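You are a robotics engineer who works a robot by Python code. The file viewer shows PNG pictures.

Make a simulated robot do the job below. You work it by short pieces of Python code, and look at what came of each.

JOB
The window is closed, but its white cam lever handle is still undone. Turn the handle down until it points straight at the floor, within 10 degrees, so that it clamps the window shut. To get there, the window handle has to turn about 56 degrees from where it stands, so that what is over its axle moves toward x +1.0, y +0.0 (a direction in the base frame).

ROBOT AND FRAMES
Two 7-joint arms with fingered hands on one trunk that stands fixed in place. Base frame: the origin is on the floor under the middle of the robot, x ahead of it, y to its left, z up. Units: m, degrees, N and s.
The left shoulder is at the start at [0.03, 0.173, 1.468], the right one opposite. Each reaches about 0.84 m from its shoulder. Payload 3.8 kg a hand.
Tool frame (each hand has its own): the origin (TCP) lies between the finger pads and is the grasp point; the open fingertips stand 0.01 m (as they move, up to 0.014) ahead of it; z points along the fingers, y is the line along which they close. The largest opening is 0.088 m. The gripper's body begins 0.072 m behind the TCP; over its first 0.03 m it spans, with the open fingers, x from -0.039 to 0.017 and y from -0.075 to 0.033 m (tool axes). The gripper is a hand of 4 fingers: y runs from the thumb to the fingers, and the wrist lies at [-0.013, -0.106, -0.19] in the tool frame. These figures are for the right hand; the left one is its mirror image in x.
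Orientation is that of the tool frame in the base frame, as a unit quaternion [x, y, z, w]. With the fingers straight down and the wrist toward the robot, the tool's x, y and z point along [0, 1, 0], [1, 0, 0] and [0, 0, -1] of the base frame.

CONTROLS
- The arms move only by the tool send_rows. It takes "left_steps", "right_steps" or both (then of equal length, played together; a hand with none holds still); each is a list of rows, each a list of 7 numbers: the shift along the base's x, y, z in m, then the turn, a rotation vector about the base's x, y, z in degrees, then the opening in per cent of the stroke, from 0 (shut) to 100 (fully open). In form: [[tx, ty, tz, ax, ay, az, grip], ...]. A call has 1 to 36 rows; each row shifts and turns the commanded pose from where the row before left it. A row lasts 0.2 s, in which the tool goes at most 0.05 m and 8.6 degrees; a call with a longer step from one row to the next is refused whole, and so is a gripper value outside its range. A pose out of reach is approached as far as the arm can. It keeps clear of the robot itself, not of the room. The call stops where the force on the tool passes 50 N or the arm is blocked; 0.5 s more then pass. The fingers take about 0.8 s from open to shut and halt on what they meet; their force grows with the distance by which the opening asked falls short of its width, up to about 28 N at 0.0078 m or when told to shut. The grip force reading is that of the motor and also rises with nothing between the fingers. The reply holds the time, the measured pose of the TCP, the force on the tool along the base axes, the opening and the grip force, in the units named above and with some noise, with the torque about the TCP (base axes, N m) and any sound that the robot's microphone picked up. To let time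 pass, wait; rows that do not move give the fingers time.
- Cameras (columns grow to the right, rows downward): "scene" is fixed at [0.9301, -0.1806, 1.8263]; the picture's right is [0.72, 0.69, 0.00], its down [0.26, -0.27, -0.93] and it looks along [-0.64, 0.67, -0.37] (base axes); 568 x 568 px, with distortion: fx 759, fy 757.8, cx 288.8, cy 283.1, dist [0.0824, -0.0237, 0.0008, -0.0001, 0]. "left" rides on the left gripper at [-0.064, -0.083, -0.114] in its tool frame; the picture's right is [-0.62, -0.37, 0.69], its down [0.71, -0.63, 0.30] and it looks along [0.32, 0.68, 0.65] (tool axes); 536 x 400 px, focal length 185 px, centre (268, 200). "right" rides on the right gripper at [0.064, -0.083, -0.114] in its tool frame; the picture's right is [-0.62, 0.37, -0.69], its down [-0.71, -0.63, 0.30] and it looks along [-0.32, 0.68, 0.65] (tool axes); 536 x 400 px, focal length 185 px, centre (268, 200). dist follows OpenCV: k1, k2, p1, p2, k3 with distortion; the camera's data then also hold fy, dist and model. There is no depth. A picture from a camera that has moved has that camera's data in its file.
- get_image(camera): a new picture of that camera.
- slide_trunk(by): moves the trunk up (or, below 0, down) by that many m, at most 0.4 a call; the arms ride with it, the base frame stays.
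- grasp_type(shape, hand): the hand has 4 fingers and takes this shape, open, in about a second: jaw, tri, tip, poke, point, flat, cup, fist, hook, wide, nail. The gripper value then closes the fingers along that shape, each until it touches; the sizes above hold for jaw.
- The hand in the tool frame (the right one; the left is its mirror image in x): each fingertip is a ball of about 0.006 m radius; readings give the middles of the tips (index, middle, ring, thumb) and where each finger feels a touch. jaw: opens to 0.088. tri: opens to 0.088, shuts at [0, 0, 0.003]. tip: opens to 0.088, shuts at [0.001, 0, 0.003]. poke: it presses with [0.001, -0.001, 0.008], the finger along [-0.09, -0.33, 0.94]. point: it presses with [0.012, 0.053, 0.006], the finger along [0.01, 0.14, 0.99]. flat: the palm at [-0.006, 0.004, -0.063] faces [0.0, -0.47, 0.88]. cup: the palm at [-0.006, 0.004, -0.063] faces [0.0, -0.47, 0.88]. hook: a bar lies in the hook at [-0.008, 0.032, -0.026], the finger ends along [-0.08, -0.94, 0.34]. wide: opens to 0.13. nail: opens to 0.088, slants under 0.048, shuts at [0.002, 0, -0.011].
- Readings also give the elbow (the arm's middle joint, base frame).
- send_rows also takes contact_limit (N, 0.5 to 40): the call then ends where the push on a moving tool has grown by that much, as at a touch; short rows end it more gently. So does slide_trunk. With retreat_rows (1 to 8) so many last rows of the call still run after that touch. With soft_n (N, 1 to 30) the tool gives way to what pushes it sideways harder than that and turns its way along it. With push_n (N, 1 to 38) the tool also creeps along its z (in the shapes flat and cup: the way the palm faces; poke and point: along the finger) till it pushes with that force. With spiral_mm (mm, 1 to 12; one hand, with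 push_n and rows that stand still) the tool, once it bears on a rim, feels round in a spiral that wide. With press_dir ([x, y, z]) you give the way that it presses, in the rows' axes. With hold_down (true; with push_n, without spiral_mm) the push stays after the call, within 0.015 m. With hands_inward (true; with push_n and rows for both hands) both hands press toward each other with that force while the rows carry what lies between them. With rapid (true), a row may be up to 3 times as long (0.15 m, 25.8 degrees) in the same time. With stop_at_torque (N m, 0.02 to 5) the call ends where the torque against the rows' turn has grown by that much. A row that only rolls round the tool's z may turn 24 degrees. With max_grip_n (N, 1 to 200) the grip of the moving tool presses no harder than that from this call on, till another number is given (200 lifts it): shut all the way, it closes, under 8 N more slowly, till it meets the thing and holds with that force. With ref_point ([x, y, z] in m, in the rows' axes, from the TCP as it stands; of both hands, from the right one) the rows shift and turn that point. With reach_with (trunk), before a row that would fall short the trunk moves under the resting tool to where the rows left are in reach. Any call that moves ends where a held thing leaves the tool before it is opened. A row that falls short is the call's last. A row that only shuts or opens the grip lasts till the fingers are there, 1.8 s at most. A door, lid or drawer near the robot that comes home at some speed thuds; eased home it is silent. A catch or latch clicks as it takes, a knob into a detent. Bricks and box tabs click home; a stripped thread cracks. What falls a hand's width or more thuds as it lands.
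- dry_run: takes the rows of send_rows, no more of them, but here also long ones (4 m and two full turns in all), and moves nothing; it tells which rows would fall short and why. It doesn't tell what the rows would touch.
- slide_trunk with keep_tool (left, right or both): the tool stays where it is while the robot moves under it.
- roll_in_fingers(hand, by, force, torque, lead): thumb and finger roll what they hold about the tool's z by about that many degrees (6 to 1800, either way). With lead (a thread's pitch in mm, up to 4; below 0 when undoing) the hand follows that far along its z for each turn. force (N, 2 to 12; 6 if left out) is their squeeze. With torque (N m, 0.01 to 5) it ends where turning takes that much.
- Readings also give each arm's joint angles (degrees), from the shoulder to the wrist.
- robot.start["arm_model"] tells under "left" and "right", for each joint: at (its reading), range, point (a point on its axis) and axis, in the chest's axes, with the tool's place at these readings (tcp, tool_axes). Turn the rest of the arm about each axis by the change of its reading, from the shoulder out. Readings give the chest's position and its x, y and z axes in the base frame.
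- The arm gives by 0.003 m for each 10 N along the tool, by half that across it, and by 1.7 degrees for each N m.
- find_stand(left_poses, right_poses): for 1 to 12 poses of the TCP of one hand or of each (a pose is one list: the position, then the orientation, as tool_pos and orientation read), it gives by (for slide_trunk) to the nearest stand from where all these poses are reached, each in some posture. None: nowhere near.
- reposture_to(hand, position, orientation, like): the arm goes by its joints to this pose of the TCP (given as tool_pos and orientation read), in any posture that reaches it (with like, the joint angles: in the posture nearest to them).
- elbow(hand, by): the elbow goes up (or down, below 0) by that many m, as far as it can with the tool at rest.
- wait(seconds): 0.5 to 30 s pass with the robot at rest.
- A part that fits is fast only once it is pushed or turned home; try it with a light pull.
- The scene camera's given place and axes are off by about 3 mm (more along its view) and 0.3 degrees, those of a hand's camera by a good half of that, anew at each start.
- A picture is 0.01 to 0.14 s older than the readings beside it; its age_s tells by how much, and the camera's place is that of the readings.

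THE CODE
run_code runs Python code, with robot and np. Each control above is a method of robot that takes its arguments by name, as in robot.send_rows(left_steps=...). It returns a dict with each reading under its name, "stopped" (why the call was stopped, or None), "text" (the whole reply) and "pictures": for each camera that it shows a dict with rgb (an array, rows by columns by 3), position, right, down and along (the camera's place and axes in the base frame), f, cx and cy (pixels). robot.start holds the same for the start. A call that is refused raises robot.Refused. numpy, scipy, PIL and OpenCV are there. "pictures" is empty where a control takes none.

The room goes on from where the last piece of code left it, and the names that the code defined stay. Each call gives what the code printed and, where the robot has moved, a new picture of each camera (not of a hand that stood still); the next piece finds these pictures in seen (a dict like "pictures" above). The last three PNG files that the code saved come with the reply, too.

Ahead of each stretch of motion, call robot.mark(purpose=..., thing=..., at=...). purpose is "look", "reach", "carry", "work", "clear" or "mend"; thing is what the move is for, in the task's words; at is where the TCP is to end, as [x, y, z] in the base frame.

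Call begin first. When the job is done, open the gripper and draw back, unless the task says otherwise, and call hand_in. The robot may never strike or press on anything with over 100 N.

Request:
begin()

```text
The code runs in /workdir/runs/start0.
time: 0.0
left_tool_pos: [0.3471, 0.3695, 1.5845]
left_orientation: [0.707, 0.707, 0.0, 0.0]
left_contact_force: [0.0, 0.7, 0.0]
left_ft_torque: [-0.02, -0.02, 0.01]
left_opening: 0.0875
left_finger_force: 0.0
left_shape: jaw
left_fingertips: [[-0.0052, 0.0491, 0.0018], [0.0087, 0.0502, 0.0031], [0.0225, 0.0509, 0.0008], [0.0007, -0.0496, 0.0012]]
left_joint angles: [23.9, -18.3, 0.4, 107.0, -0.7, 50.0, -29.9]
left_elbow: [-0.0293, 0.2565, 1.7755]
right_tool_pos: [0.4253, 0.0488, 1.6257]
right_orientation: [0.707, 0.707, 0.001, -0.001]
right_contact_force: [-0.2, -0.5, 0.6]
right_ft_torque: [0.02, 0.01, -0.01]
right_opening: 0.0876
right_finger_force: 0.1
right_shape: jaw
right_fingertips: [[0.0051, 0.049, 0.0019], [-0.0092, 0.05, 0.0033], [-0.0235, 0.0495, -0.0004], [0.0002, -0.0494, 0.0004]]
right_joint angles: [-53.9, 17.9, -8.5, 87.0, -40.2, 65.6, 53.4]
right_elbow: [0.1134, -0.1738, 1.7801]
trunk travel left (down, up): [-0.475, 0.115]
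chest position: [0.0005, -0.0007, 1.468]
chest axes: [[1.0, -0.0002, -0.0002], [0.0002, 1.0, -0.0001], [0.0002, 0.0001, 1.0]]
at 0 s; pictures: scene, right, left
```

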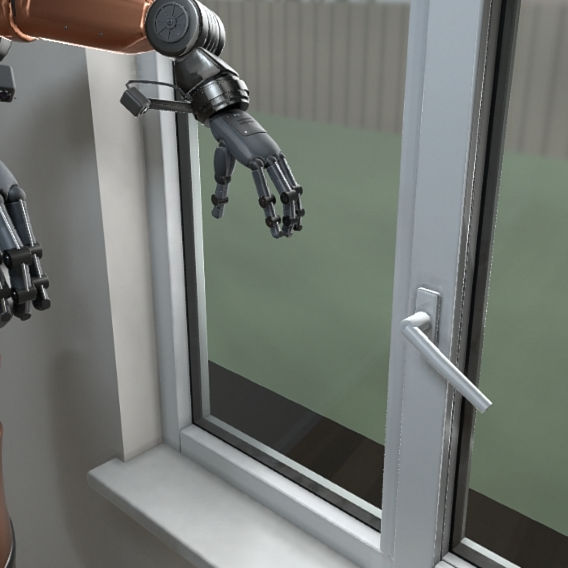

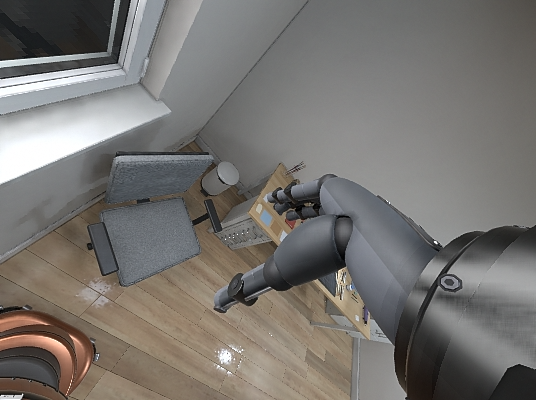

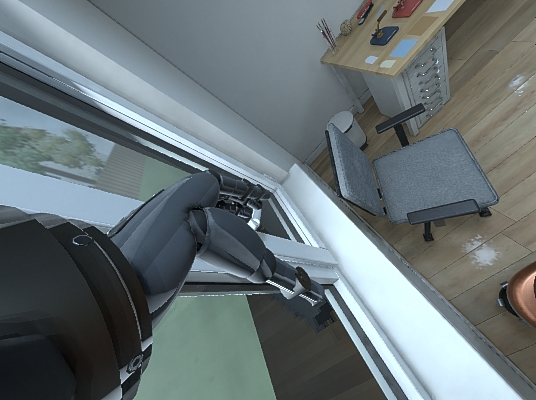

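```python
from PIL import Image
import json
s=robot.start
print({k:(v if k not in('pictures',) else None) for k,v in s.items() if k!='text'})
for c,p in s['pictures'].items():
    print(c,{k:v for k,v in p.items() if k!='rgb'})
im=Image.fromarray(s['pictures']['scene']['rgb'])
im.resize((1136,1136),Image.LANCZOS).save('scene2.png')
im.crop((380,270,520,430)).resize((980,1120),Image.LANCZOS).save('handle.png')
Image.fromarray(s['pictures']['left']['rgb']).resize((1608,1200),Image.LANCZOS).save('left3.png')
```

```text
{'stopped': None, 'time': 0.0, 'left_tool_pos': [0.3471, 0.3695, 1.5845], 'left_orientation': [0.707, 0.707, 0.0, 0.0], 'left_contact_force': [0.0, 0.7, 0.0], 'left_ft_torque': [-0.02, -0.02, 0.01], 'left_opening': 0.0875, 'left_finger_force': 0.0, 'left_shape': 'jaw', 'left_fingertips': [[-0.0052, 0.0491, 0.0018], [0.0087, 0.0502, 0.0031], [0.0225, 0.0509, 0.0008], [0.0007, -0.0496, 0.0012]], 'left_joint angles': [23.9, -18.3, 0.4, 107.0, -0.7, 50.0, -29.9], 'left_elbow': [-0.0293, 0.2565, 1.7755], 'right_tool_pos': [0.4253, 0.0488, 1.6257], 'right_orientation': [0.707, 0.707, 0.001, -0.001], 'right_contact_force': [-0.2, -0.5, 0.6], 'right_ft_torque': [0.02, 0.01, -0.01], 'right_opening': 0.0876, 'right_finger_force': 0.1, 'right_shape': 'jaw', 'right_fingertips': [[0.0051, 0.049, 0.0019], [-0.0092, 0.05, 0.0033], [-0.0235, 0.0495, -0.0004], [0.0002, -0.0494, 0.0004]], 'right_joint angles': [-53.9, 17.9, -8.5, 87.0, -40.2, 65.6, 53.4], 'right_elbow': [0.1134, -0.1738, 1.7801], 'trunk travel left (down, up)': [-0.475, 0.115], 'chest position': [0.0005, -0.0007, 1.468], 'chest axes': [[1.0, -0.0002, -0.0002], [0.0002, 1.0, -0.0001], [0.0002, 0.0001, 1.0]], 'pictures': None, 'arm_model': {'left': {'at': [23.89, -18.33, 0.44, 106.97, -0.72, 49.98, -29.94], 'range':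 [[-129.0, 129.0], [-84.0, 118.0], [-147.0, 147.0], [2.0, 147.0], [-164.0, 164.0], [-115.0, 115.0], [-172.0, 172.0]], 'point': [[0.0298, 0.1191, -0.1483], [0.0298, 0.1733, 0.0003], [0.0019, 0.1932, 0.0908], [-0.0321, 0.256, 0.3077], [0.0545, 0.3042, 0.3304], [0.2401, 0.3815, 0.3073], [0.2822, 0.3815, 0.2514]], 'axis': [[-0.0002, 0.3428, 0.9394], [-0.405, 0.8589, -0.3135], [0.2878, -0.2057, -0.9354], [-0.3983, 0.8625, -0.3122], [-0.9171, -0.3822, 0.114], [-0.3985, 0.8666, -0.3004], [-0.602, 0.0, 0.7985]], 'slides': [False, False, False, False, False, False, False], 'tcp': [0.346, 0.3689, 0.1175], 'tool_axes': [[0.0001, 1.0, 0.0], [1.0, -0.0001, 0.0002], [0.0002, 0.0, -1.0]]}, 'right': {'at': [-53.94, 17.88, -8.52, 86.99, -40.19, 65.63, 53.39], 'range': [[-129.0, 129.0], [-84.0, 118.0], [-147.0, 147.0], [2.0, 147.0], [-164.0, 164.0], [-115.0, 115.0], [-172.0, 172.0]], 'point': [[0.0298, -0.1193, -0.1483], [0.0298, -0.1736, 0.0003], [0.0472, -0.1826, 0.095], [0.1119, -0.1775, 0.314], [0.182, -0.1125, 0.3486], [0.3201, 0.0354, 0.348], [0.3622, 0.0354, 0.2921]], 'axis': [[0.0002, 0.343, -0.9394], [-0.8085, 0.5529, 0.2018], [0.1806, -0.0932, 0.9791], [-0.7165, 0.6695, 0.1959], [0.6823, 0.731, -0.0026], [-0.6409, 0.5965, -0.4831], [0.6019, -0.0001, -0.7986]], 'slides': [False, False, False, False, False, False, False], 'tcp': [0.426, 0.048, 0.1582], 'tool_axes': [[0.0002, 1.0, 0.0], [1.0, -0.0002, 0.0001], [0.0001, 0.0, -1.0]]}}}
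scene {'position': array([ 0.9301, -0.1806,  1.8263]), 'right': array([0.7249, 0.6889, 0.    ]), 'down': array([ 0.2552, -0.2686, -0.9288]), 'along': array([-0.6398,  0.6733, -0.3705]), 'f': 759.0, 'cx': 288.8, 'cy': 283.1, 'fy': 757.8, 'dist': array([ 0.0824, -0.0237,  0.0008, -0.0001,  0.    ]), 'model': 'radial', 'age_s': 0.063}
right {'position': array([0.3427, 0.1134, 1.74  ]), 'right': array([ 0.3686, -0.6213,  0.6914]), 'down': array([-0.6318, -0.713 , -0.304 ]), 'along': array([ 0.6818, -0.3249, -0.6554]), 'f': 185.0, 'cx': 268.0, 'cy': 200.0, 'age_s': 0.038}
left {'position': array([0.2627, 0.3054, 1.6999]), 'right': array([-0.3688, -0.6186, -0.6938]), 'down': array([-0.6292,  0.7156, -0.3035]), 'along': array([ 0.6842,  0.3246, -0.6531]), 'f': 185.0, 'cx': 268.0, 'cy': 200.0, 'age_s': 0.025}
at 0 s; pictures: scene2.png, handle.png, left3.png
```

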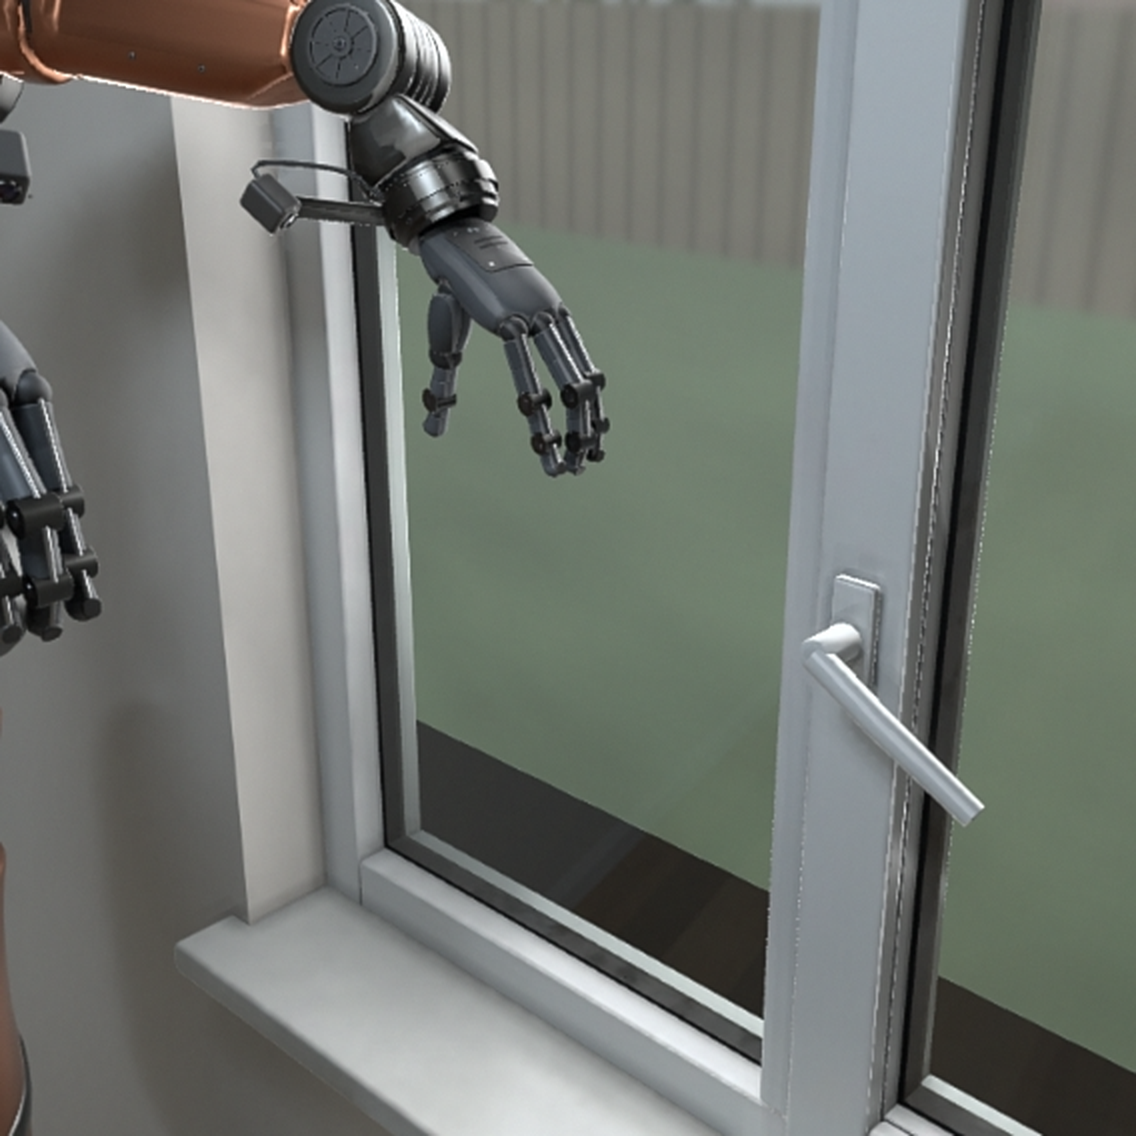

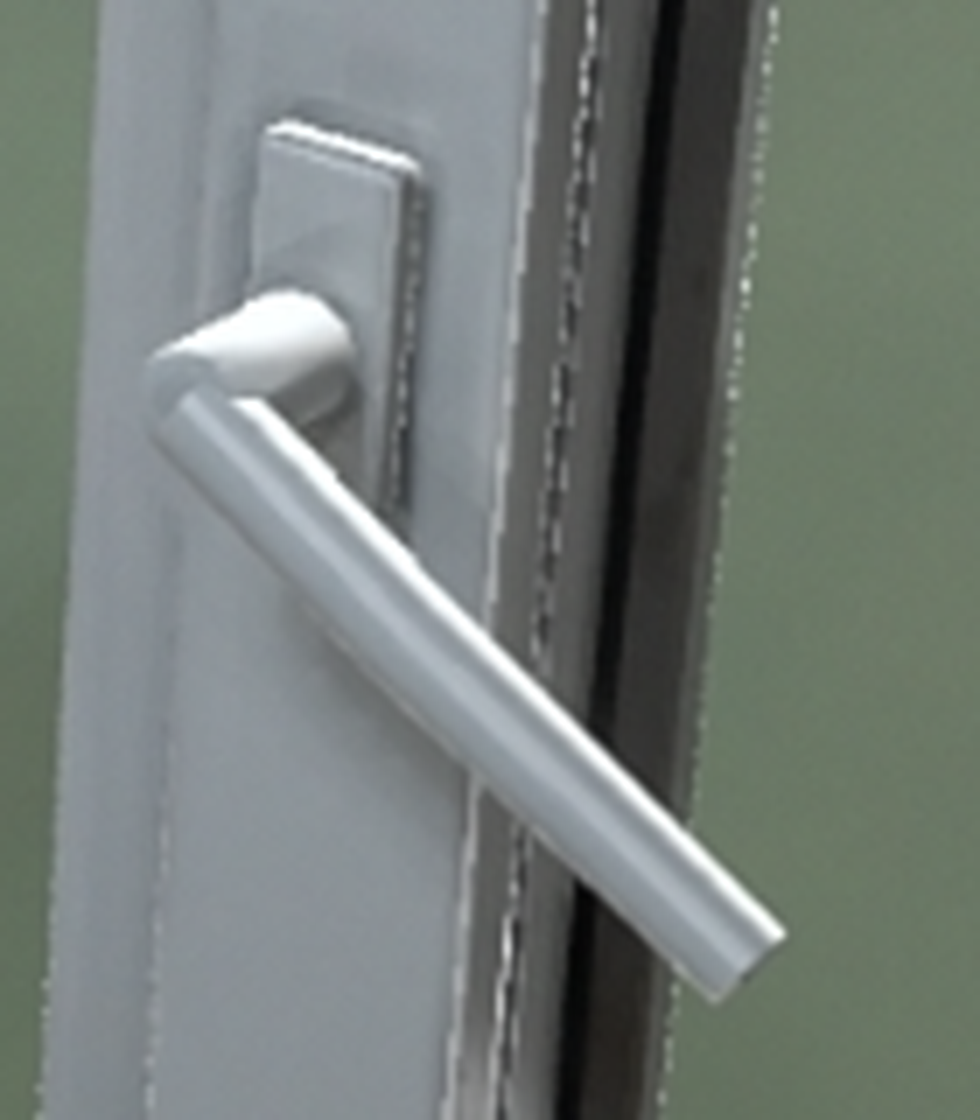

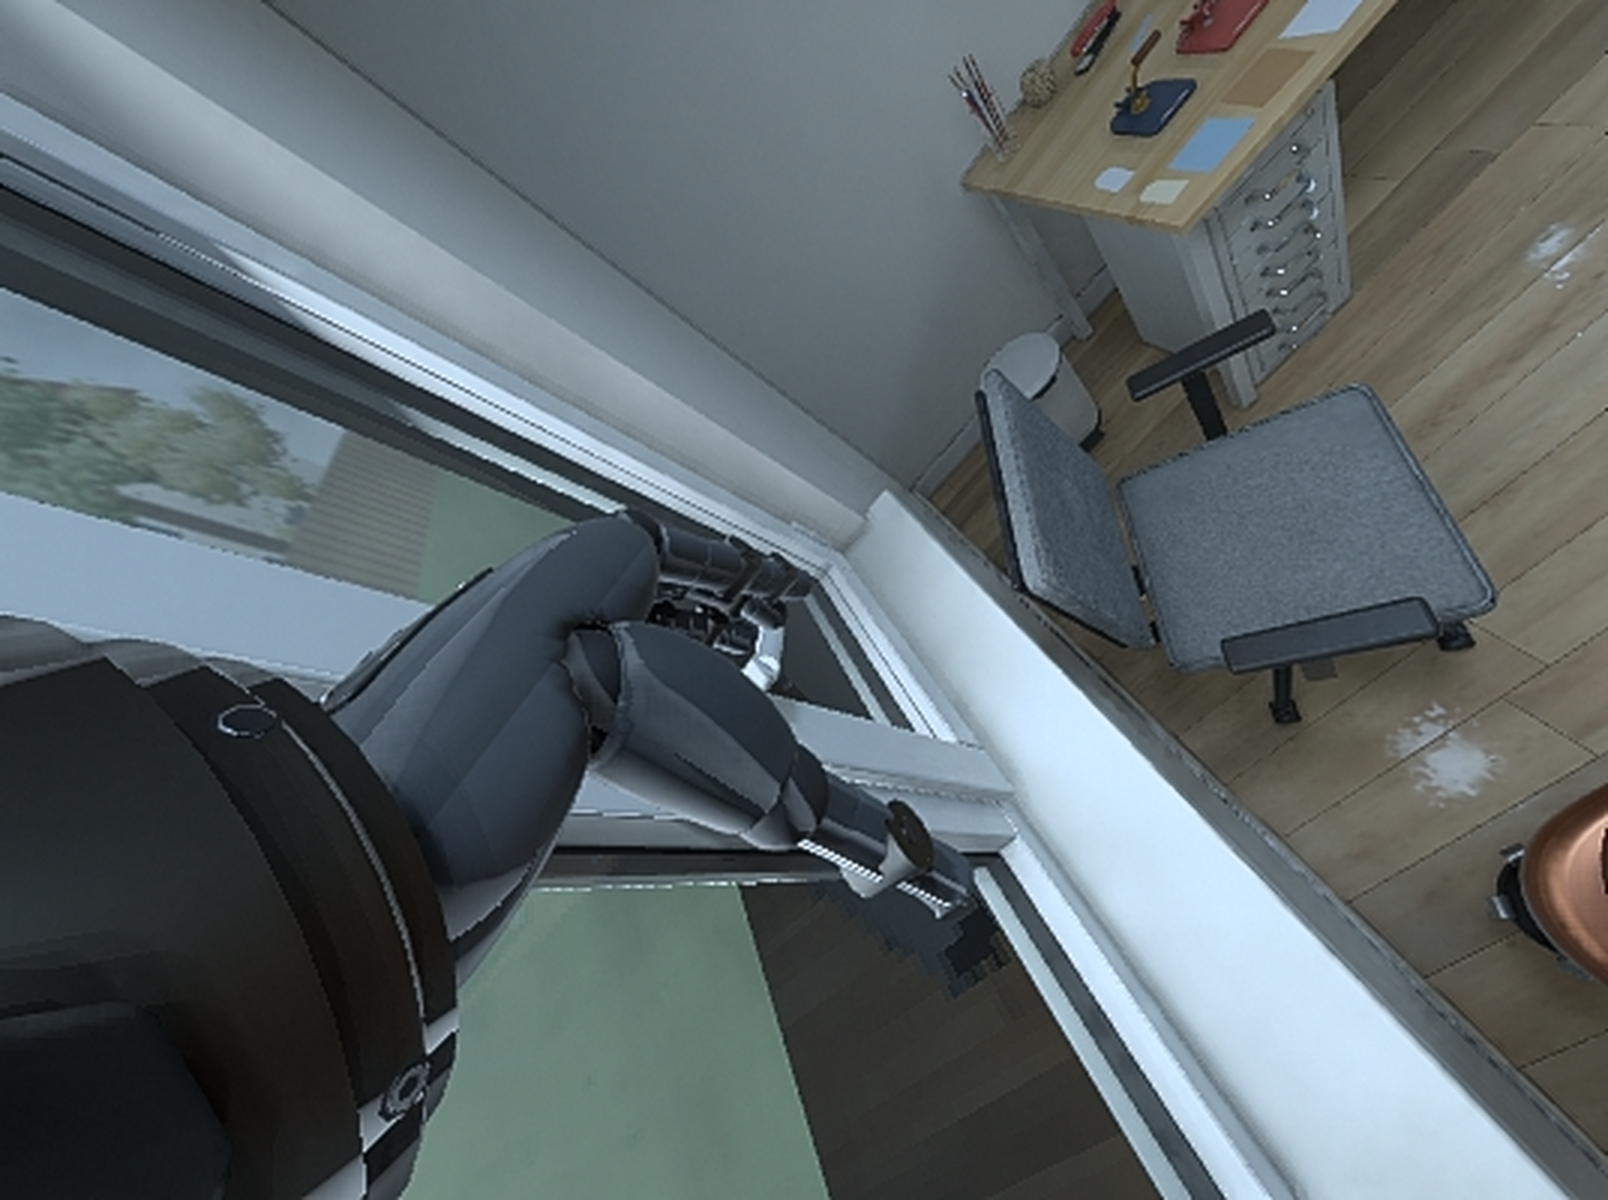

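```python
import cv2
P=s['pictures']
def ray(p,u,v):
    if 'dist' in p:
        K=np.array([[p['f'],0,p['cx']],[0,p['fy'],p['cy']],[0,0,1]])
        x,y=cv2.undistortPoints(np.array([[[u,v]]],float),K,np.array(p['dist'])).ravel()
    else:
        x,y=(u-p['cx'])/p['f'],(v-p['cy'])/p['f']
    d=np.array(p['along'])+x*np.array(p['right'])+y*np.array(p['down'])
    return np.array(p['position']),d/np.linalg.norm(d)
def proj(p,X):
    X=np.atleast_2d(X)-p['position']
    c=np.stack([X@p['right'],X@p['down'],X@p['along']],1)
    if 'dist' in p:
        K=np.array([[p['f'],0,p['cx']],[0,p['fy'],p['cy']],[0,0,1]])
        return cv2.projectPoints(c,np.zeros(3),np.zeros(3),K,np.array(p['dist']))[0].reshape(-1,2)
    return np.stack([p['cx']+p['f']*c[:,0]/c[:,2],p['cy']+p['f']*c[:,1]/c[:,2]],1)
def tri(rs):
    A=np.zeros((3,3));b=np.zeros(3)
    for o,d in rs:
        M=np.eye(3)-np.outer(d,d);A+=M;b+=M@o
    X=np.linalg.solve(A,b)
    return X,[np.linalg.norm(np.cross(X-o,d)) for o,d in rs]
def crop(p,box,k,name):
    Image.fromarray(p['rgb']).crop(box).resize(((box[2]-box[0])*k,(box[3]-box[1])*k),Image.BICUBIC).save(name)
crop(P['left'],(220,150,360,300),8,'a.png')
crop(P['right'],(0,0,220,200),5,'b.png')
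crop(P['scene'],(340,460,500,568),7,'c.png')
```

```text
at 0 s; pictures: a.png, b.png, c.png
```

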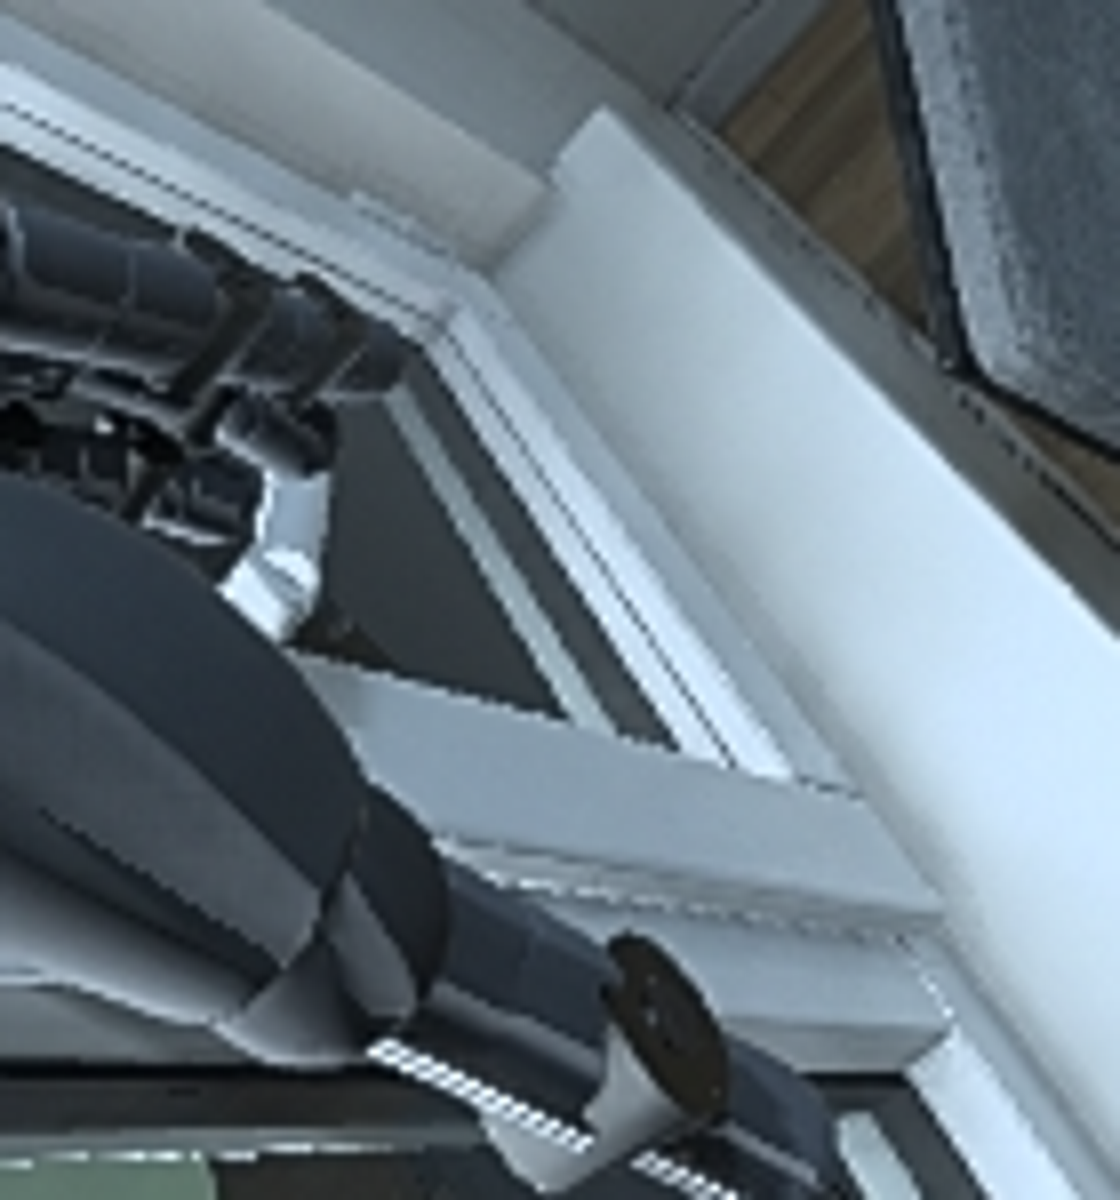

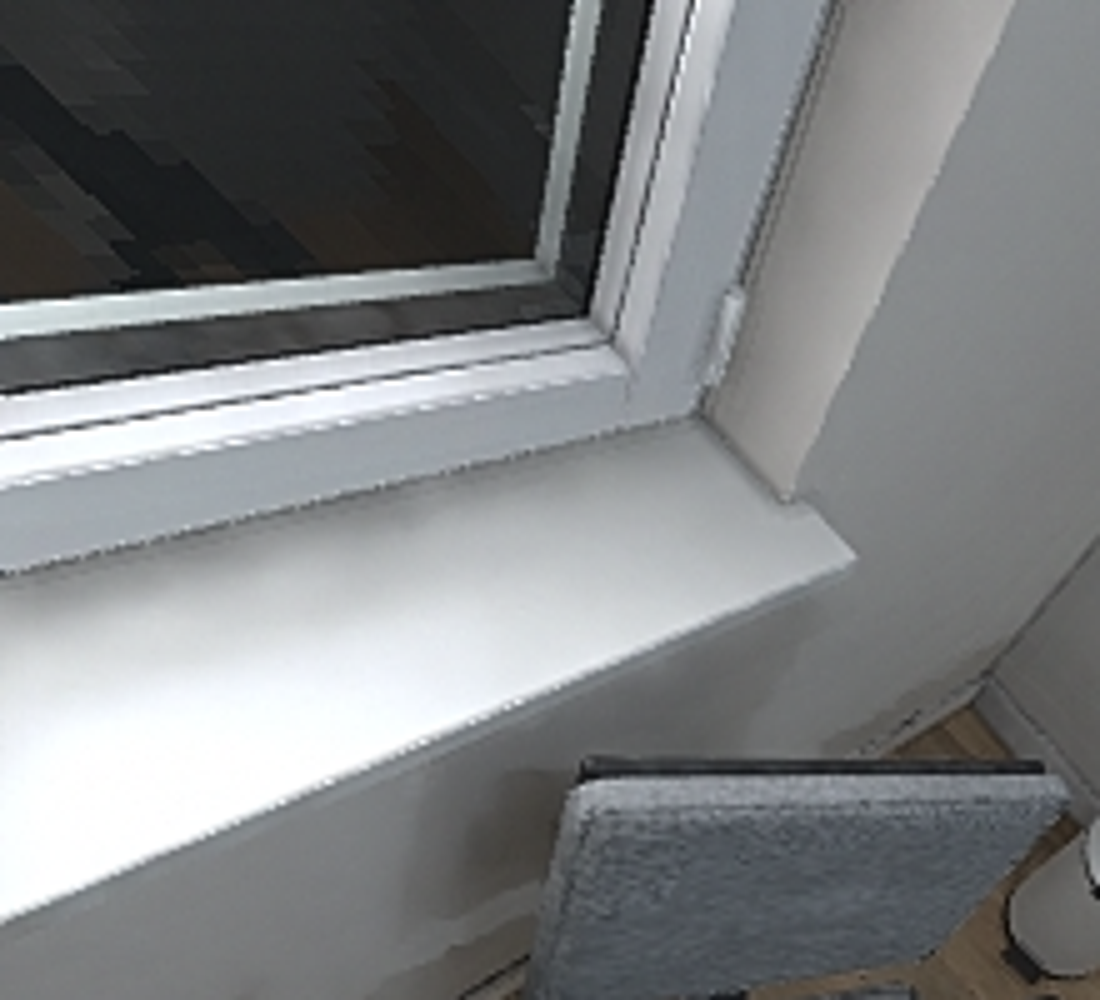

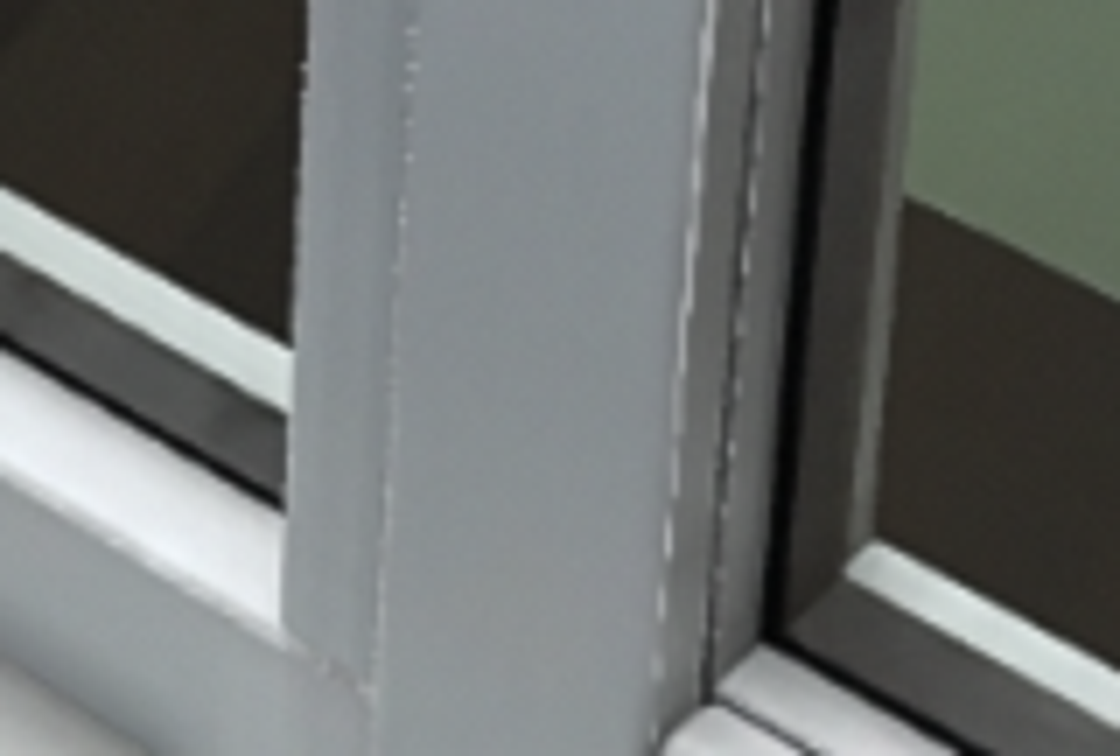

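```python
np.set_printoptions(precision=4,suppress=True)
def cs(u,v,o,k): return (o[0]+u/k-0.5,o[1]+v/k-0.5)
print('elbow',tri([ray(P['scene'],*cs(200,392,(380,270),7)),ray(P['left'],*cs(285,580,(220,150),8))]))
print('sill corner',tri([ray(P['right'],*cs(857,557,(0,0),5)),ray(P['left'],*cs(603,107,(220,150),8))]))
print('reveal corner',tri([ray(P['right'],*cs(790,500,(0,0),5)),ray(P['left'],*cs(550,185,(220,150),8))]))
print('reveal inner',tri([ray(P['right'],*cs(700,415,(0,0),5)),ray(P['left'],*cs(490,275,(220,150),8))]))
# window direction from horizontal edges
def hdir(p,a,b):
    n=np.cross(ray(p,*a)[1],ray(p,*b)[1]); d=np.cross(n,[0,0,1]); d/=np.linalg.norm(d); return d*np.sign(d[0])
print(hdir(P['scene'],cs(385,848,(0,0),2),cs(760,1065,(0,0),2)))
print(hdir(P['scene'],cs(420,832,(0,0),2),cs(762,1020,(0,0),2)))
print(hdir(P['right'],cs(0,440,(0,0),5),cs(608,342,(0,0),5)))
print(hdir(P['right'],cs(0,918,(0,0),5),cs(857,557,(0,0),5)))
print(hdir(P['left'],cs(885,490,(0,0),3),cs(1608,1150,(0,0),3)))
for y in (0.40,0.42,0.44,0.46,0.48,0.5):
    out=[]
    for uv in ((185,392),(750,968)):
        o,d=ray(P['scene'],*cs(*uv,(380,270),7)); out.append(o+d*(y-o[1])/d[1])
    v=out[1]-out[0]
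    print(y,out,np.linalg.norm(v),np.degrees(np.arctan2(v[0],-v[2])))
```

```text
elbow (array([0.4945, 0.4709, 1.4666]), [np.float64(0.0006059362546267241), np.float64(0.000605936254626336)])
sill corner (array([0.9814, 0.3914, 1.0397]), [np.float64(0.0017249264490860412), np.float64(0.0017249264490857106)])
reveal corner (array([0.9643, 0.4485, 1.0456]), [np.float64(0.0023681382530206254), np.float64(0.0023681382530207308)])
reveal inner (array([0.9304, 0.511 , 1.0695]), [np.float64(0.0005231601909426039), np.float64(0.0005231601909428992)])
[ 1.      0.0049 -0.    ]
[ 1.      0.0096 -0.    ]
[ 1.      0.0016 -0.    ]
[ 1.      0.0021 -0.    ]
[ 0.9989  0.0472 -0.    ]
0.4 [array([0.5397, 0.4   , 1.5055]), array([0.6349, 0.4   , 1.451 ])] 0.1096898185944362 60.19738470043423
0.42 [array([0.5263, 0.42  , 1.4945]), array([0.6247, 0.42  , 1.4381])] 0.11346831734036918 60.19738470043428
0.44 [array([0.5128, 0.44  , 1.4834]), array([0.6146, 0.44  , 1.4251])] 0.11724681608630216 60.1973847004342
0.46 [array([0.4994, 0.46  , 1.4724]), array([0.6044, 0.46  , 1.4122])] 0.12102531483223514 60.197384700434256
0.48 [array([0.4859, 0.48  , 1.4613]), array([0.5942, 0.48  , 1.3993])] 0.12480381357816828 60.19738470043421
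0.5 [array([0.4725, 0.5   , 1.4503]), array([0.5841, 0.5   , 1.3864])] 0.12858231232410125 60.197384700434256
at 0 s; pictures: none, as the robot has not moved
```

```python
from scipy.spatial.transform import Rotation as R, Slerp
from scipy.optimize import least_squares
from PIL import ImageDraw
sc=P['scene']
low=[cs(*q,(380,270),7) for q in [(165,445),(300,580),(520,815),(620,912),(712,1001)]]
up=[cs(*q,(380,270),7) for q in [(268,402),(340,478),(420,568),(560,710),(680,830),(785,933)]]
def dl(o,d,a,e):
    n=np.cross(d,e); n/=np.linalg.norm(n); return (o-a)@n
def res(q,y):
    x0,z0,a,r=q; e=np.array([np.sin(a),0,-np.cos(a)]); A=np.array([x0,y,z0])
    out=[abs(dl(*ray(sc,*p),A,e))-r for p in low+up]
    # neck edges
    for p in [(165,350),(215,322),(265,295)]:
        out.append(abs(dl(*ray(sc,*cs(*p,(380,270),7)),A,np.array([0,1.,0])))-0.0105)
    return out
for y in (0.465,0.475,0.485):
    f=least_squares(res,[0.49,1.465,1.0,0.009],args=(y,))
    x0,z0,a,r=f.x
    print(y,f.x,np.degrees(a),np.abs(f.fun).max())
    o,d=ray(sc,*cs(750,968,(380,270),7)); T=o+d*(y-o[1])/d[1]; print(' tip',T,np.linalg.norm(T-[x0,y,z0]))
    o,d=ray(sc,*cs(183,395,(380,270),7)); 
    t=np.linalg.lstsq(d[[0,2],None],np.array([x0,z0])-o[[0,2]],rcond=None)[0]; print(' neck end',o+d*t)
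    o,d=ray(sc,*cs(312,352,(380,270),7)); 
    t=np.linalg.lstsq(d[[0,2],None],np.array([x0,z0])-o[[0,2]],rcond=None)[0]; print(' neck base',o+d*t)

def Rt(a):
    a=np.radians(a); y=np.array([np.cos(a),0,np.sin(a)]); z=np.array([0,1.,0]); return R.from_matrix(np.stack([np.cross(y,z),y,z],1))
AX=np.array([0.4915,0.476,1.4645])
def gp(a,r=0.08): a=np.radians(a); return AX+r*np.array([np.sin(a),0,-np.cos(a)])
p0=np.array(s['left_tool_pos']); R0=R.from_quat(s['left_orientation'])
pre=gp(56)-[0,0.07,0]
rows=[list(pre-p0)+list((Rt(56)*R0.inv()).as_rotvec(degrees=True))+[70],[0,0.075,0,0,0,0,70]]
for a,b in ((56,42),(42,28),(28,14),(14,0)):
    rows.append(list(gp(b)-gp(a))+[0,a-b,0,0])
print(np.array(rows))
r=robot.dry_run(left_steps=rows); print(r['text'])
```

```text
0.465 [0.4986 1.468  1.0464 0.0077] 59.95576674300738 0.0006869062572822165
 tip [0.6019 0.465  1.409 ] 0.11895222116894362
 neck end [0.4969 0.4632 1.47  ]
 neck base [0.4991 0.496  1.4673]
0.475 [0.4917 1.4625 1.0464 0.0078] 59.955769953854315 0.0006975423896070461
 tip [0.5968 0.475  1.4025] 0.12096931791918812
 neck end [0.4902 0.4732 1.4644]
 neck base [0.4924 0.5065 1.4617]
0.485 [0.4849 1.4571 1.0464 0.0079] 59.95576969469943 0.0007081823287581274
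 tip [0.5917 0.485  1.396 ] 0.12298641374024405
 neck end [0.4834 0.4832 1.4589]
 neck base [0.4857 0.5171 1.4561]
[[  0.2107   0.0365  -0.1647  82.1092 -43.6583  43.6583  70.    ]
 [  0.       0.075    0.       0.       0.       0.      70.    ]
 [ -0.0128   0.      -0.0147   0.      14.       0.       0.    ]
 [ -0.016    0.      -0.0112   0.      14.       0.       0.    ]
 [ -0.0182   0.      -0.007    0.      14.       0.       0.    ]
 [ -0.0194   0.      -0.0024   0.      14.       0.       0.    ]]
every row is in reach
left fingertips at the last pose, as now bent (base frame): [[0.54, 0.483, 1.38], [0.541, 0.484, 1.394], [0.541, 0.481, 1.408], [0.441, 0.482, 1.385]]
at 0 s; pictures: scene
```

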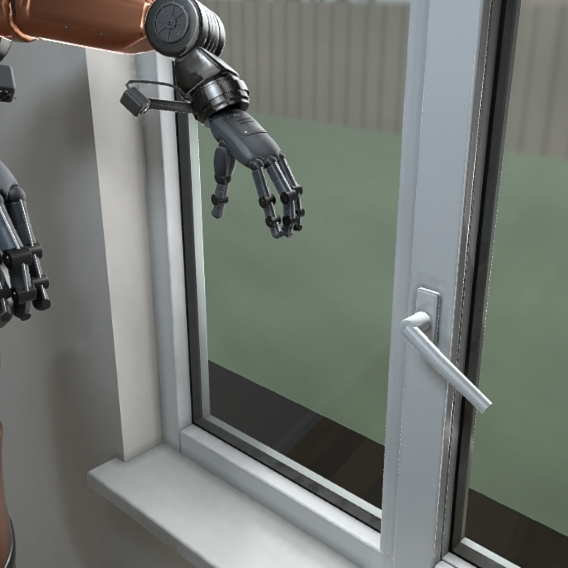

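```python
def path(p0,R0,p1,R1,n,g0,g1,ease=True):
    t=np.linspace(0,1,n+1)
    if ease:
        v=np.minimum(1,np.minimum((np.arange(n)+0.7)/3,(n-np.arange(n)-0.3)/3)); t=np.r_[0,np.cumsum(v)/v.sum()]
    rv=(R1*R0.inv()).as_rotvec(degrees=True)
    return [list((p1-p0)*(t[i+1]-t[i]))+list(rv*(t[i+1]-t[i]))+[float(g0+(g1-g0)*t[i+1])] for i in range(n)]
pre=gp(58,0.088)-[0,0.07,0]
rows=path(p0,R0,pre,Rt(58),16,100,65)
print(np.abs(np.linalg.norm(np.array(rows)[:,3:6],axis=1)).max())
d=robot.dry_run(left_steps=rows); print(d['text'])
if 'every row is in reach' in d['text']:
    robot.mark(purpose='reach',thing='window handle',at=list(map(float,gp(58,0.088))))
    r=robot.send_rows(left_steps=rows); print(r['text'])
```

```text
7.730895696536855
left hand would fall short: row 12, 13, 14, 15, 16 (row 12: joint 1, 2 at its end (1 is at the shoulder); short by 0.009 m and 3.0 degrees; another posture of the arm reaches the last pose; with reach_with the robot looks for a place from which the rows are in reach)
left fingertips at the last pose, as now bent (base frame): [[0.595, 0.407, 1.458], [0.584, 0.408, 1.466], [0.572, 0.405, 1.474], [0.538, 0.406, 1.377]]
at 0 s; pictures: scene
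```

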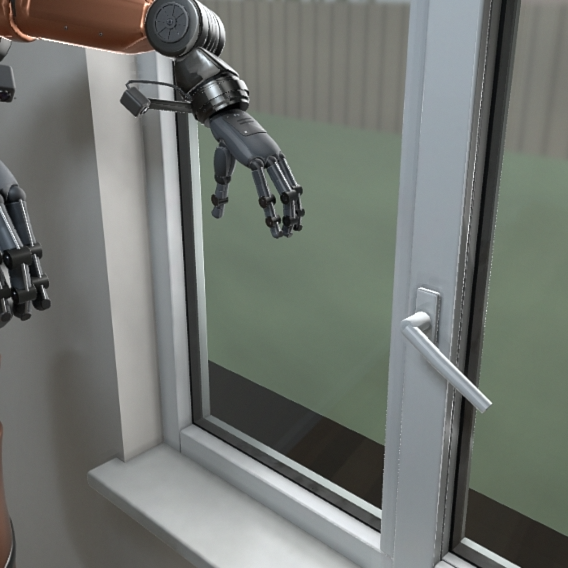

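```python
M=s['arm_model']['left']; CH=np.array(s['chest position'])
q0=np.array(M['at']); PT=np.array(M['point']); AXS=np.array(M['axis']); AXS/=np.linalg.norm(AXS,axis=1)[:,None]; RG=np.array(M['range'])
def fk(q,ch=CH):
    Rm=np.eye(3); t=np.zeros(3); pts=[]
    for i in range(7):
        pts.append(Rm@PT[i]+t+ch)
        Ri=R.from_rotvec(AXS[i]*np.radians(q[i]-q0[i])).as_matrix()
        t=t+Rm@(PT[i]-Ri@PT[i]); Rm=Rm@Ri
    return Rm@np.array(M['tcp'])+t+ch, R.from_matrix(Rm@np.array(M['tool_axes']).T), np.array(pts)
def ik(p,Rr,qi,ch=CH,w=1e-4):
    def f(q):
        a,b,_=fk(q,ch); return np.r_[(a-p),0.2*(b*Rr.inv()).as_rotvec(),w*np.radians(q-qi)]
    x=least_squares(f,np.clip(qi,RG[:,0]+1e-3,RG[:,1]-1e-3),bounds=(RG[:,0],RG[:,1]),x_scale=50)
    return x.x,np.linalg.norm(x.fun[:6])
rng=np.random.default_rng(0)
np.set_printoptions(precision=3,suppress=True,linewidth=200)
for name,(p,Rr) in {'pre':(pre,Rt(58)),'end':(gp(0,0.088),Rt(0))}.items():
    sols=[]
    for k in range(40):
        q,e=ik(p,Rr,rng.uniform(RG[:,0],RG[:,1]))
        if e<1e-3: sols.append(q)
    print(name)
    for q in sorted(sols,key=lambda q:np.abs(q-q0).sum())[:22]:
        print(np.round(q),fk(q)[2][3])
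# follow path by min motion
q=q0.copy(); p=p0.copy(); Rr=R0
for row in rows:
    p=p+row[:3]; Rr=R.from_rotvec(row[3:6],degrees=True)*Rr
    q,e=ik(p,Rr,q); print(np.round(q),round(e,4),fk(q)[2][3])
```

```text
pre
[   8.   60.   -3.   90.   37. -115.  -73.] [0.324 0.258 1.575]
[   8.   60.   -3.   90.   37. -115.  -73.] [0.324 0.258 1.575]
[   3.   61.  -11.   90.   44. -112.  -69.] [0.328 0.236 1.58 ]
[   3.   61.  -11.   90.   44. -112.  -69.] [0.328 0.236 1.58 ]
[   1.   61.  -13.   90.   45. -111.  -68.] [0.329 0.23  1.581]
[  -6.   63.  -24.   90.   54. -105.  -62.] [0.333 0.196 1.583]
[  -8.   64.  -28.   90.   57. -103.  -61.] [0.334 0.184 1.582]
[-13.  67. -35.  90.  62. -98. -58.] [0.335 0.159 1.579]
[-16.  69. -40.  90.  66. -95. -56.] [0.335 0.141 1.574]
[-23.  75. -52.  90.  75. -86. -53.] [0.334 0.102 1.557]
[   8.   60.   -3.   90. -143.  115.  107.] [0.325 0.258 1.575]
[   8.   60.   -3.   90. -143.  115.  107.] [0.325 0.258 1.575]
[   8.   60.   -3.   90. -143.  115.  107.] [0.325 0.258 1.575]
[   8.   60.   -3.   90. -143.  115.  107.] [0.325 0.258 1.575]
[-27.  82. -61.  90.  83. -78. -52.] [0.331 0.07  1.535]
[   3.   61.  -10.   90. -137.  112.  111.] [0.328 0.239 1.579]
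[  -7.   64.  -25.   90. -125.  105.  118.] [0.333 0.193 1.583]
[ 54. 118. 101.  90. 103.  84.  33.] [0.229 0.321 1.26 ]
[ 54. 118. 101.  90. 103.  84.  33.] [0.229 0.321 1.26 ]
[ 54. 118. 101.  90. 103.  84.  33.] [0.229 0.321 1.26 ]
[ 54. 118. 101.  90. 103.  84.  33.] [0.229 0.321 1.26 ]
[ -18.   71.  -44.   90. -111.   92.  125.] [0.335 0.13  1.57 ]
end
[   4.   41.  -20.  118.   34.  -80. -104.] [0.267 0.276 1.664]
[  -1.   43.  -27.  118.   36.  -78. -100.] [0.274 0.255 1.666]
[  18.   40.   -3.  118. -150.   85.   68.] [0.251 0.32  1.655]
[  28.   40.    9.  118. -153.   89.   62.] [0.239 0.349 1.643]
[  11.   40.  -11.  118. -148.   83.   72.] [0.259 0.299 1.661]
[  11.   40.  -12.  118. -147.   83.   72.] [0.26  0.296 1.661]
[  46.   44.   31.  118.   19.  -94. -131.] [0.215 0.399 1.608]
[   2.   42.  -23.  118. -145.   79.   78.] [0.27  0.267 1.665]
[   1.   42.  -24.  118. -145.   79.   78.] [0.271 0.264 1.665]
[-27.  64. -63. 118.  43. -57. -74.] [0.309 0.115 1.623]
[-34.  84. -80. 118.  40. -42. -52.] [0.316 0.039 1.544]
[ -33.  118. -104.  118.    7.  -25.   10.] [0.291 0.002 1.377]
[ -33.  118. -104.  118.    7.  -25.   10.] [0.291 0.002 1.377]
[ -22.   57.  -55.  118. -138.   63.   98.] [0.302 0.153 1.644]
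[ 74. 118. 104. 118. 146.  81. -35.] [0.141 0.376 1.241]
[ 74. 118. 104. 118. 146.  81. -35.] [0.141 0.376 1.241]
[ 74. 118. 104. 118. 146.  81. -35.] [0.141 0.376 1.241]
[ 76.  87.  81. 118. 164.  96.  -4.] [0.143 0.462 1.376]
[ 76.  86.  81. 118. 164.  96.  -4.] [0.144 0.463 1.38 ]
[ 76.  86.  81. 118. 164.  96.  -4.] [0.144 0.463 1.38 ]
[ 76.  90.  84. 118. -19. -94. 172.] [0.141 0.457 1.359]
[ -35.  104.  -93.  118. -153.   30.  159.] [0.306 0.003 1.447]
[ 24. -18.   1. 108.  -2.  47. -29.] 0.0 [-0.031  0.254  1.776]
[ 27. -19.   4. 111.  -6.  41. -25.] 0.0 [-0.031  0.249  1.777]
[ 32. -19.  11. 116. -13.  31. -17.] 0.0 [-0.027  0.24   1.78 ]
[ 45. -19.  24. 121. -24.  21.  -5.] 0.0 [-0.013  0.22   1.786]
[ 72. -24.  46. 125. -27.   8.   3.] 0.0 [0.02  0.173 1.792]
[ 93. -34.  62. 128. -22.  -4.   6.] 0.0 [0.069 0.114 1.785]
[105. -45.  71. 131. -14. -14.   9.] 0.0 [0.121 0.061 1.759]
[114. -58.  76. 131.  -5. -21.  11.] 0.0 [0.171 0.015 1.715]
[120. -71.  80. 130.   6. -24.  15.] 0.0 [ 0.212 -0.02   1.655]
[124. -84.  82. 127.  19. -24.  14.] 0.0 [ 0.24  -0.043  1.589]
[128. -84.  90. 122.  51. -30. -14.] 0.0 [ 0.254 -0.034  1.58 ]
[129. -84.  96. 118.  69. -36. -30.] 0.0156 [ 0.26  -0.03   1.575]
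[129. -84.  99. 116.  78. -41. -39.] 0.042 [ 0.26  -0.031  1.573]
[129. -84. 101. 114.  83. -45. -43.] 0.0675 [ 0.26  -0.032  1.572]
[129. -84. 102. 113.  85. -47. -45.] 0.084 [ 0.259 -0.033  1.571]
[129. -84. 103. 113.  86. -48. -46.] 0.091 [ 0.259 -0.033  1.571]
at 0 s; pictures: none, as the robot has not moved
```

```python
def Rg(a,phi): return Rt(a)*R.from_rotvec([phi,0,0],degrees=True)
print(Rg(58,20).as_matrix())
def ik_el(p,Rr,qi,ey,ch=CH):
    def f(q):
        a,b,pts=fk(q,ch); return np.r_[(a-p),0.2*(b*Rr.inv()).as_rotvec(),0.05*(pts[3][1]-ey)]
    x=least_squares(f,np.clip(qi,RG[:,0]+1e-3,RG[:,1]-1e-3),bounds=(RG[:,0],RG[:,1]),x_scale=50)
    return x.x,np.linalg.norm(x.fun[:6])
for phi in (0,10,20,30):
    for nm,p,Rr in (('pre',pre,Rg(58,phi)),('grasp',gp(58,0.088),Rg(58,phi)),('end',gp(0,0.088),Rg(0,phi))):
        q,e=ik_el(p,Rr,np.array([0,60,-10,90,45,-100,-70.]),0.24)
        print(phi,nm,np.round(q),round(e,4),fk(q)[2][3],fk(q)[2][5])
for phi in (0,20):
    qp,e=ik_el(pre,Rg(58,phi),np.array([0,60,-10,90,45,-100,-70.]),0.24)
    for t in np.linspace(0,1,11):
        a,b,pts=fk(q0+(qp-q0)*t); print(round(t,1),a,b.as_matrix()[:,2],pts[3],pts[5])
```

```text
[[-0.848  0.498 -0.181]
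 [ 0.     0.342  0.94 ]
 [ 0.53   0.797 -0.29 ]]
0 pre [   4.   61.  -10.   90.   43. -112.  -69.] 0.0 [0.327 0.24  1.579] [0.499 0.216 1.335]
0 grasp [   2.   62.  -24.   86.   47. -101.  -61.] 0.0 [0.328 0.24  1.577] [0.499 0.286 1.335]
0 end [ -5.  45. -32. 118.  37. -76. -97.] 0.0 [0.279 0.24  1.665] [0.386 0.286 1.389]
10 pre [   4.   59.   -5.   87.   50. -109.  -73.] 0.0 [0.324 0.24  1.589] [0.518 0.201 1.364]
10 grasp [  2.  59. -20.  84.  54. -96. -66.] 0.0 [0.323 0.24  1.59 ] [0.518 0.271 1.364]
10 end [  -4.   46.  -26.  111.   50.  -77. -106.] 0.0 [0.286 0.24  1.656] [0.42  0.271 1.389]
20 pre [   4.   57.   -2.   83.   58. -106.  -76.] 0.0 [0.32  0.24  1.597] [0.537 0.191 1.395]
20 grasp [  2.  57. -17.  80.  62. -93. -72.] 0.0 [0.319 0.24  1.6  ] [0.537 0.261 1.395]
20 end [  -2.   49.  -22.  103.   62.  -80. -114.] 0.0 [0.296 0.24  1.641] [0.457 0.261 1.389]
30 pre [   4.   57.    1.   77.   66. -103.  -81.] 0.0 [0.318 0.24  1.601] [0.557 0.189 1.427]
30 grasp [  1.  56. -15.  75.  71. -89. -79.] 0.0 [0.317 0.24  1.605] [0.557 0.259 1.427]
30 end [  -0.   53.  -19.   93.   72.  -84. -122.] 0.0 [0.308 0.24  1.622] [0.495 0.259 1.389]
0.0 [0.346 0.368 1.585] [ 0. -0. -1.] [-0.032  0.255  1.776] [0.241 0.381 1.775]
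0.1 [0.424 0.382 1.578] [ 0.181  0.042 -0.983] [0.008 0.276 1.775] [0.285 0.387 1.746]
0.2 [0.492 0.397 1.569] [ 0.336  0.106 -0.936] [0.05  0.291 1.77 ] [0.328 0.386 1.711]
0.3 [0.549 0.413 1.557] [ 0.453  0.197 -0.869] [0.092 0.302 1.759] [0.368 0.38  1.673]
0.4 [0.593 0.429 1.54 ] [ 0.524  0.318 -0.79 ] [0.134 0.307 1.745] [0.405 0.368 1.631]
0.5 [0.623 0.443 1.52 ] [ 0.544  0.461 -0.701] [0.175 0.307 1.725] [0.436 0.352 1.586]
0.6 [0.637 0.454 1.498] [ 0.511  0.614 -0.601] [0.213 0.302 1.703] [0.463 0.33  1.539]
0.7 [0.637 0.458 1.474] [ 0.43   0.762 -0.485] [0.248 0.293 1.676] [0.483 0.305 1.489]
0.8 [0.624 0.452 1.453] [ 0.309  0.885 -0.348] [0.28  0.279 1.646] [0.496 0.277 1.438]
0.9 [0.599 0.436 1.434] [ 0.16   0.97  -0.185] [0.306 0.261 1.614] [0.501 0.247 1.387]
1.0 [0.566 0.406 1.418] [-0.  1.  0.] [0.327 0.24  1.579] [0.499 0.216 1.335]
0.0 [0.346 0.368 1.585] [ 0. -0. -1.] [-0.032  0.255  1.776] [0.241 0.381 1.775]
0.1 [0.427 0.376 1.587] [ 0.2    0.029 -0.979] [0.007 0.274 1.775] [0.285 0.384 1.752]
0.2 [0.497 0.385 1.588] [ 0.37   0.077 -0.926] [0.047 0.289 1.77 ] [0.328 0.381 1.725]
0.3 [0.557 0.396 1.585] [ 0.498  0.153 -0.854] [0.087 0.299 1.761] [0.37  0.373 1.694]
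0.4 [0.603 0.411 1.575] [ 0.572  0.263 -0.777] [0.128 0.304 1.748] [0.409 0.359 1.659]
0.5 [0.634 0.426 1.558] [ 0.586  0.4   -0.705] [0.167 0.305 1.731] [0.444 0.341 1.621]
0.6 [0.65  0.438 1.534] [ 0.535  0.551 -0.64 ] [0.205 0.3   1.71 ] [0.475 0.318 1.58 ]
0.7 [0.649 0.446 1.505] [ 0.422  0.698 -0.578] [0.24  0.291 1.686] [0.5   0.29  1.537]
0.8 [0.633 0.444 1.473] [ 0.254  0.824 -0.507] [0.271 0.277 1.659] [0.519 0.26  1.491]
0.9 [0.605 0.432 1.443] [ 0.045  0.909 -0.415] [0.298 0.26  1.629] [0.532 0.226 1.444]
1.0 [0.566 0.406 1.418] [-0.181  0.94  -0.29 ] [0.32  0.24  1.597] [0.537 0.191 1.395]
at 0 s; pictures: none, as the robot has not moved
```

```python
PHI=15
qp,e=ik_el(pre,Rg(58,PHI),np.array([0,60,-10,90,45,-100,-70.]),0.24)
def curve(n,bulge):
    v=np.minimum(1,np.minimum((np.arange(n)+0.7)/3,(n-np.arange(n)-0.3)/3)); T=np.r_[0,np.cumsum(v)/v.sum()]
    a0,b0,_=fk(q0); poses=[]
    for t in T:
        a,b,_=fk(q0+(qp-q0)*t)
        lin=p0+(pre-p0)*t
        dev=(a-(a0+(pre-a0)*t))*[bulge,0,bulge]
        sl=Slerp([0,1],R.concatenate([R0,Rg(58,PHI)]))(t)
        dr=(b*Slerp([0,1],R.concatenate([b0,Rg(58,PHI)]))(t).inv()).as_rotvec()*bulge
        poses.append((lin+dev,R.from_rotvec(dr)*sl))
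    return [list(poses[i+1][0]-poses[i][0])+list((poses[i+1][1]*poses[i][1].inv()).as_rotvec(degrees=True))+[100-35*T[i+1]] for i in range(n)],poses
for bulge in (0.4,0.6,0.8):
    rows,poses=curve(16,bulge); A=np.array(rows)
    print(bulge,np.linalg.norm(A[:,:3],axis=1).max(),np.linalg.norm(A[:,3:6],axis=1).max())
    q=q0.copy()
    for p,Rr in poses[1:]:
        q,e=ik(p,Rr,q); 
        if bulge==0.6: print(p,np.round(q),round(e,4),fk(q)[2][3])
    print(np.round(q),e)
    ext=[[0,0.0375,0,0,0,0,65]]*2
    for a in range(58,0,-8):
        b=max(a-8,0); ext.append(list(gp(b,0.088)-gp(a,0.088))+[0,a-b,0,0])
    print(robot.dry_run(left_steps=rows+ext)['text'])
```

```text
0.4 0.03149473499535119 8.123995121429326
[  15.   59.   14.   85. -140.  115.   98.] 1.8461218848388616e-08
every row is in reach
left fingertips at the last pose, as now bent (base frame): [[0.537, 0.495, 1.372], [0.538, 0.496, 1.386], [0.539, 0.493, 1.4], [0.442, 0.468, 1.377]]
0.6 0.037868312963905665 8.742074625682829
[0.357 0.37  1.583] [ 24. -17.   1. 107.  -1.  47. -30.] 0.0 [-0.027  0.258  1.776]
[0.381 0.372 1.58 ] [ 23. -16.   1. 108.  -2.  41. -28.] 0.0 [-0.018  0.262  1.776]
[0.418 0.374 1.575] [ 24. -13.   4. 109.  -5.  31. -24.] 0.0 [-0.002  0.267  1.777]
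[0.455 0.377 1.57 ] [ 30.  -9.  11. 110. -15.  20. -13.] 0.0 [0.019 0.27  1.777]
[0.488 0.38  1.562] [ 42.  -5.  27. 111. -53.  12.  26.] 0.0 [0.042 0.274 1.776]
[0.518 0.382 1.553] [  41.    0.   30.  112. -106.   19.   78.] 0.0 [0.066 0.29  1.768]
[0.542 0.385 1.542] [  40.    7.   33.  112. -123.   32.   94.] 0.0 [0.094 0.307 1.756]
[0.562 0.388 1.529] [  36.   14.   33.  112. -130.   47.   99.] 0.0 [0.127 0.321 1.74 ]
[0.576 0.39  1.514] [  32.   21.   32.  110. -135.   61.  101.] 0.0 [0.163 0.329 1.719]
[0.585 0.393 1.497] [  28.   29.   30.  107. -138.   74.  101.] 0.0 [0.199 0.33  1.696]
[0.589 0.396 1.479] [  24.   36.   27.  104. -139.   85.  101.] 0.0 [0.232 0.325 1.672]
[0.588 0.399 1.461] [  21.   42.   24.  100. -140.   95.  101.] 0.0 [0.261 0.315 1.646]
[0.582 0.401 1.444] [  18.   49.   20.   95. -141.  103.  100.] 0.0 [0.285 0.304 1.619]
[0.575 0.404 1.43 ] [  17.   54.   17.   90. -141.  110.   99.] 0.0 [0.303 0.294 1.595]
[0.569 0.405 1.421] [  16.   58.   16.   86. -140.  114.   98.] 0.0 [0.313 0.288 1.579]
[0.566 0.406 1.418] [  15.   59.   14.   85. -140.  115.   98.] 0.0 [0.316 0.283 1.574]
[  15.   59.   14.   85. -140.  115.   98.] 7.340558061308605e-09
every row is in reach
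left fingertips at the last pose, as now bent (base frame): [[0.537, 0.495, 1.372], [0.538, 0.496, 1.386], [0.539, 0.493, 1.4], [0.442, 0.468, 1.377]]
0.8 0.04453384776165227 9.461751187696084
[   8.   58.    4.   85. -132.  111.  103.] 6.9285534307088076e-09
every row is in reach
left fingertips at the last pose, as now bent (base frame): [[0.537, 0.495, 1.372], [0.538, 0.496, 1.386], [0.539, 0.493, 1.4], [0.442, 0.468, 1.377]]
at 0 s; pictures: scene
```

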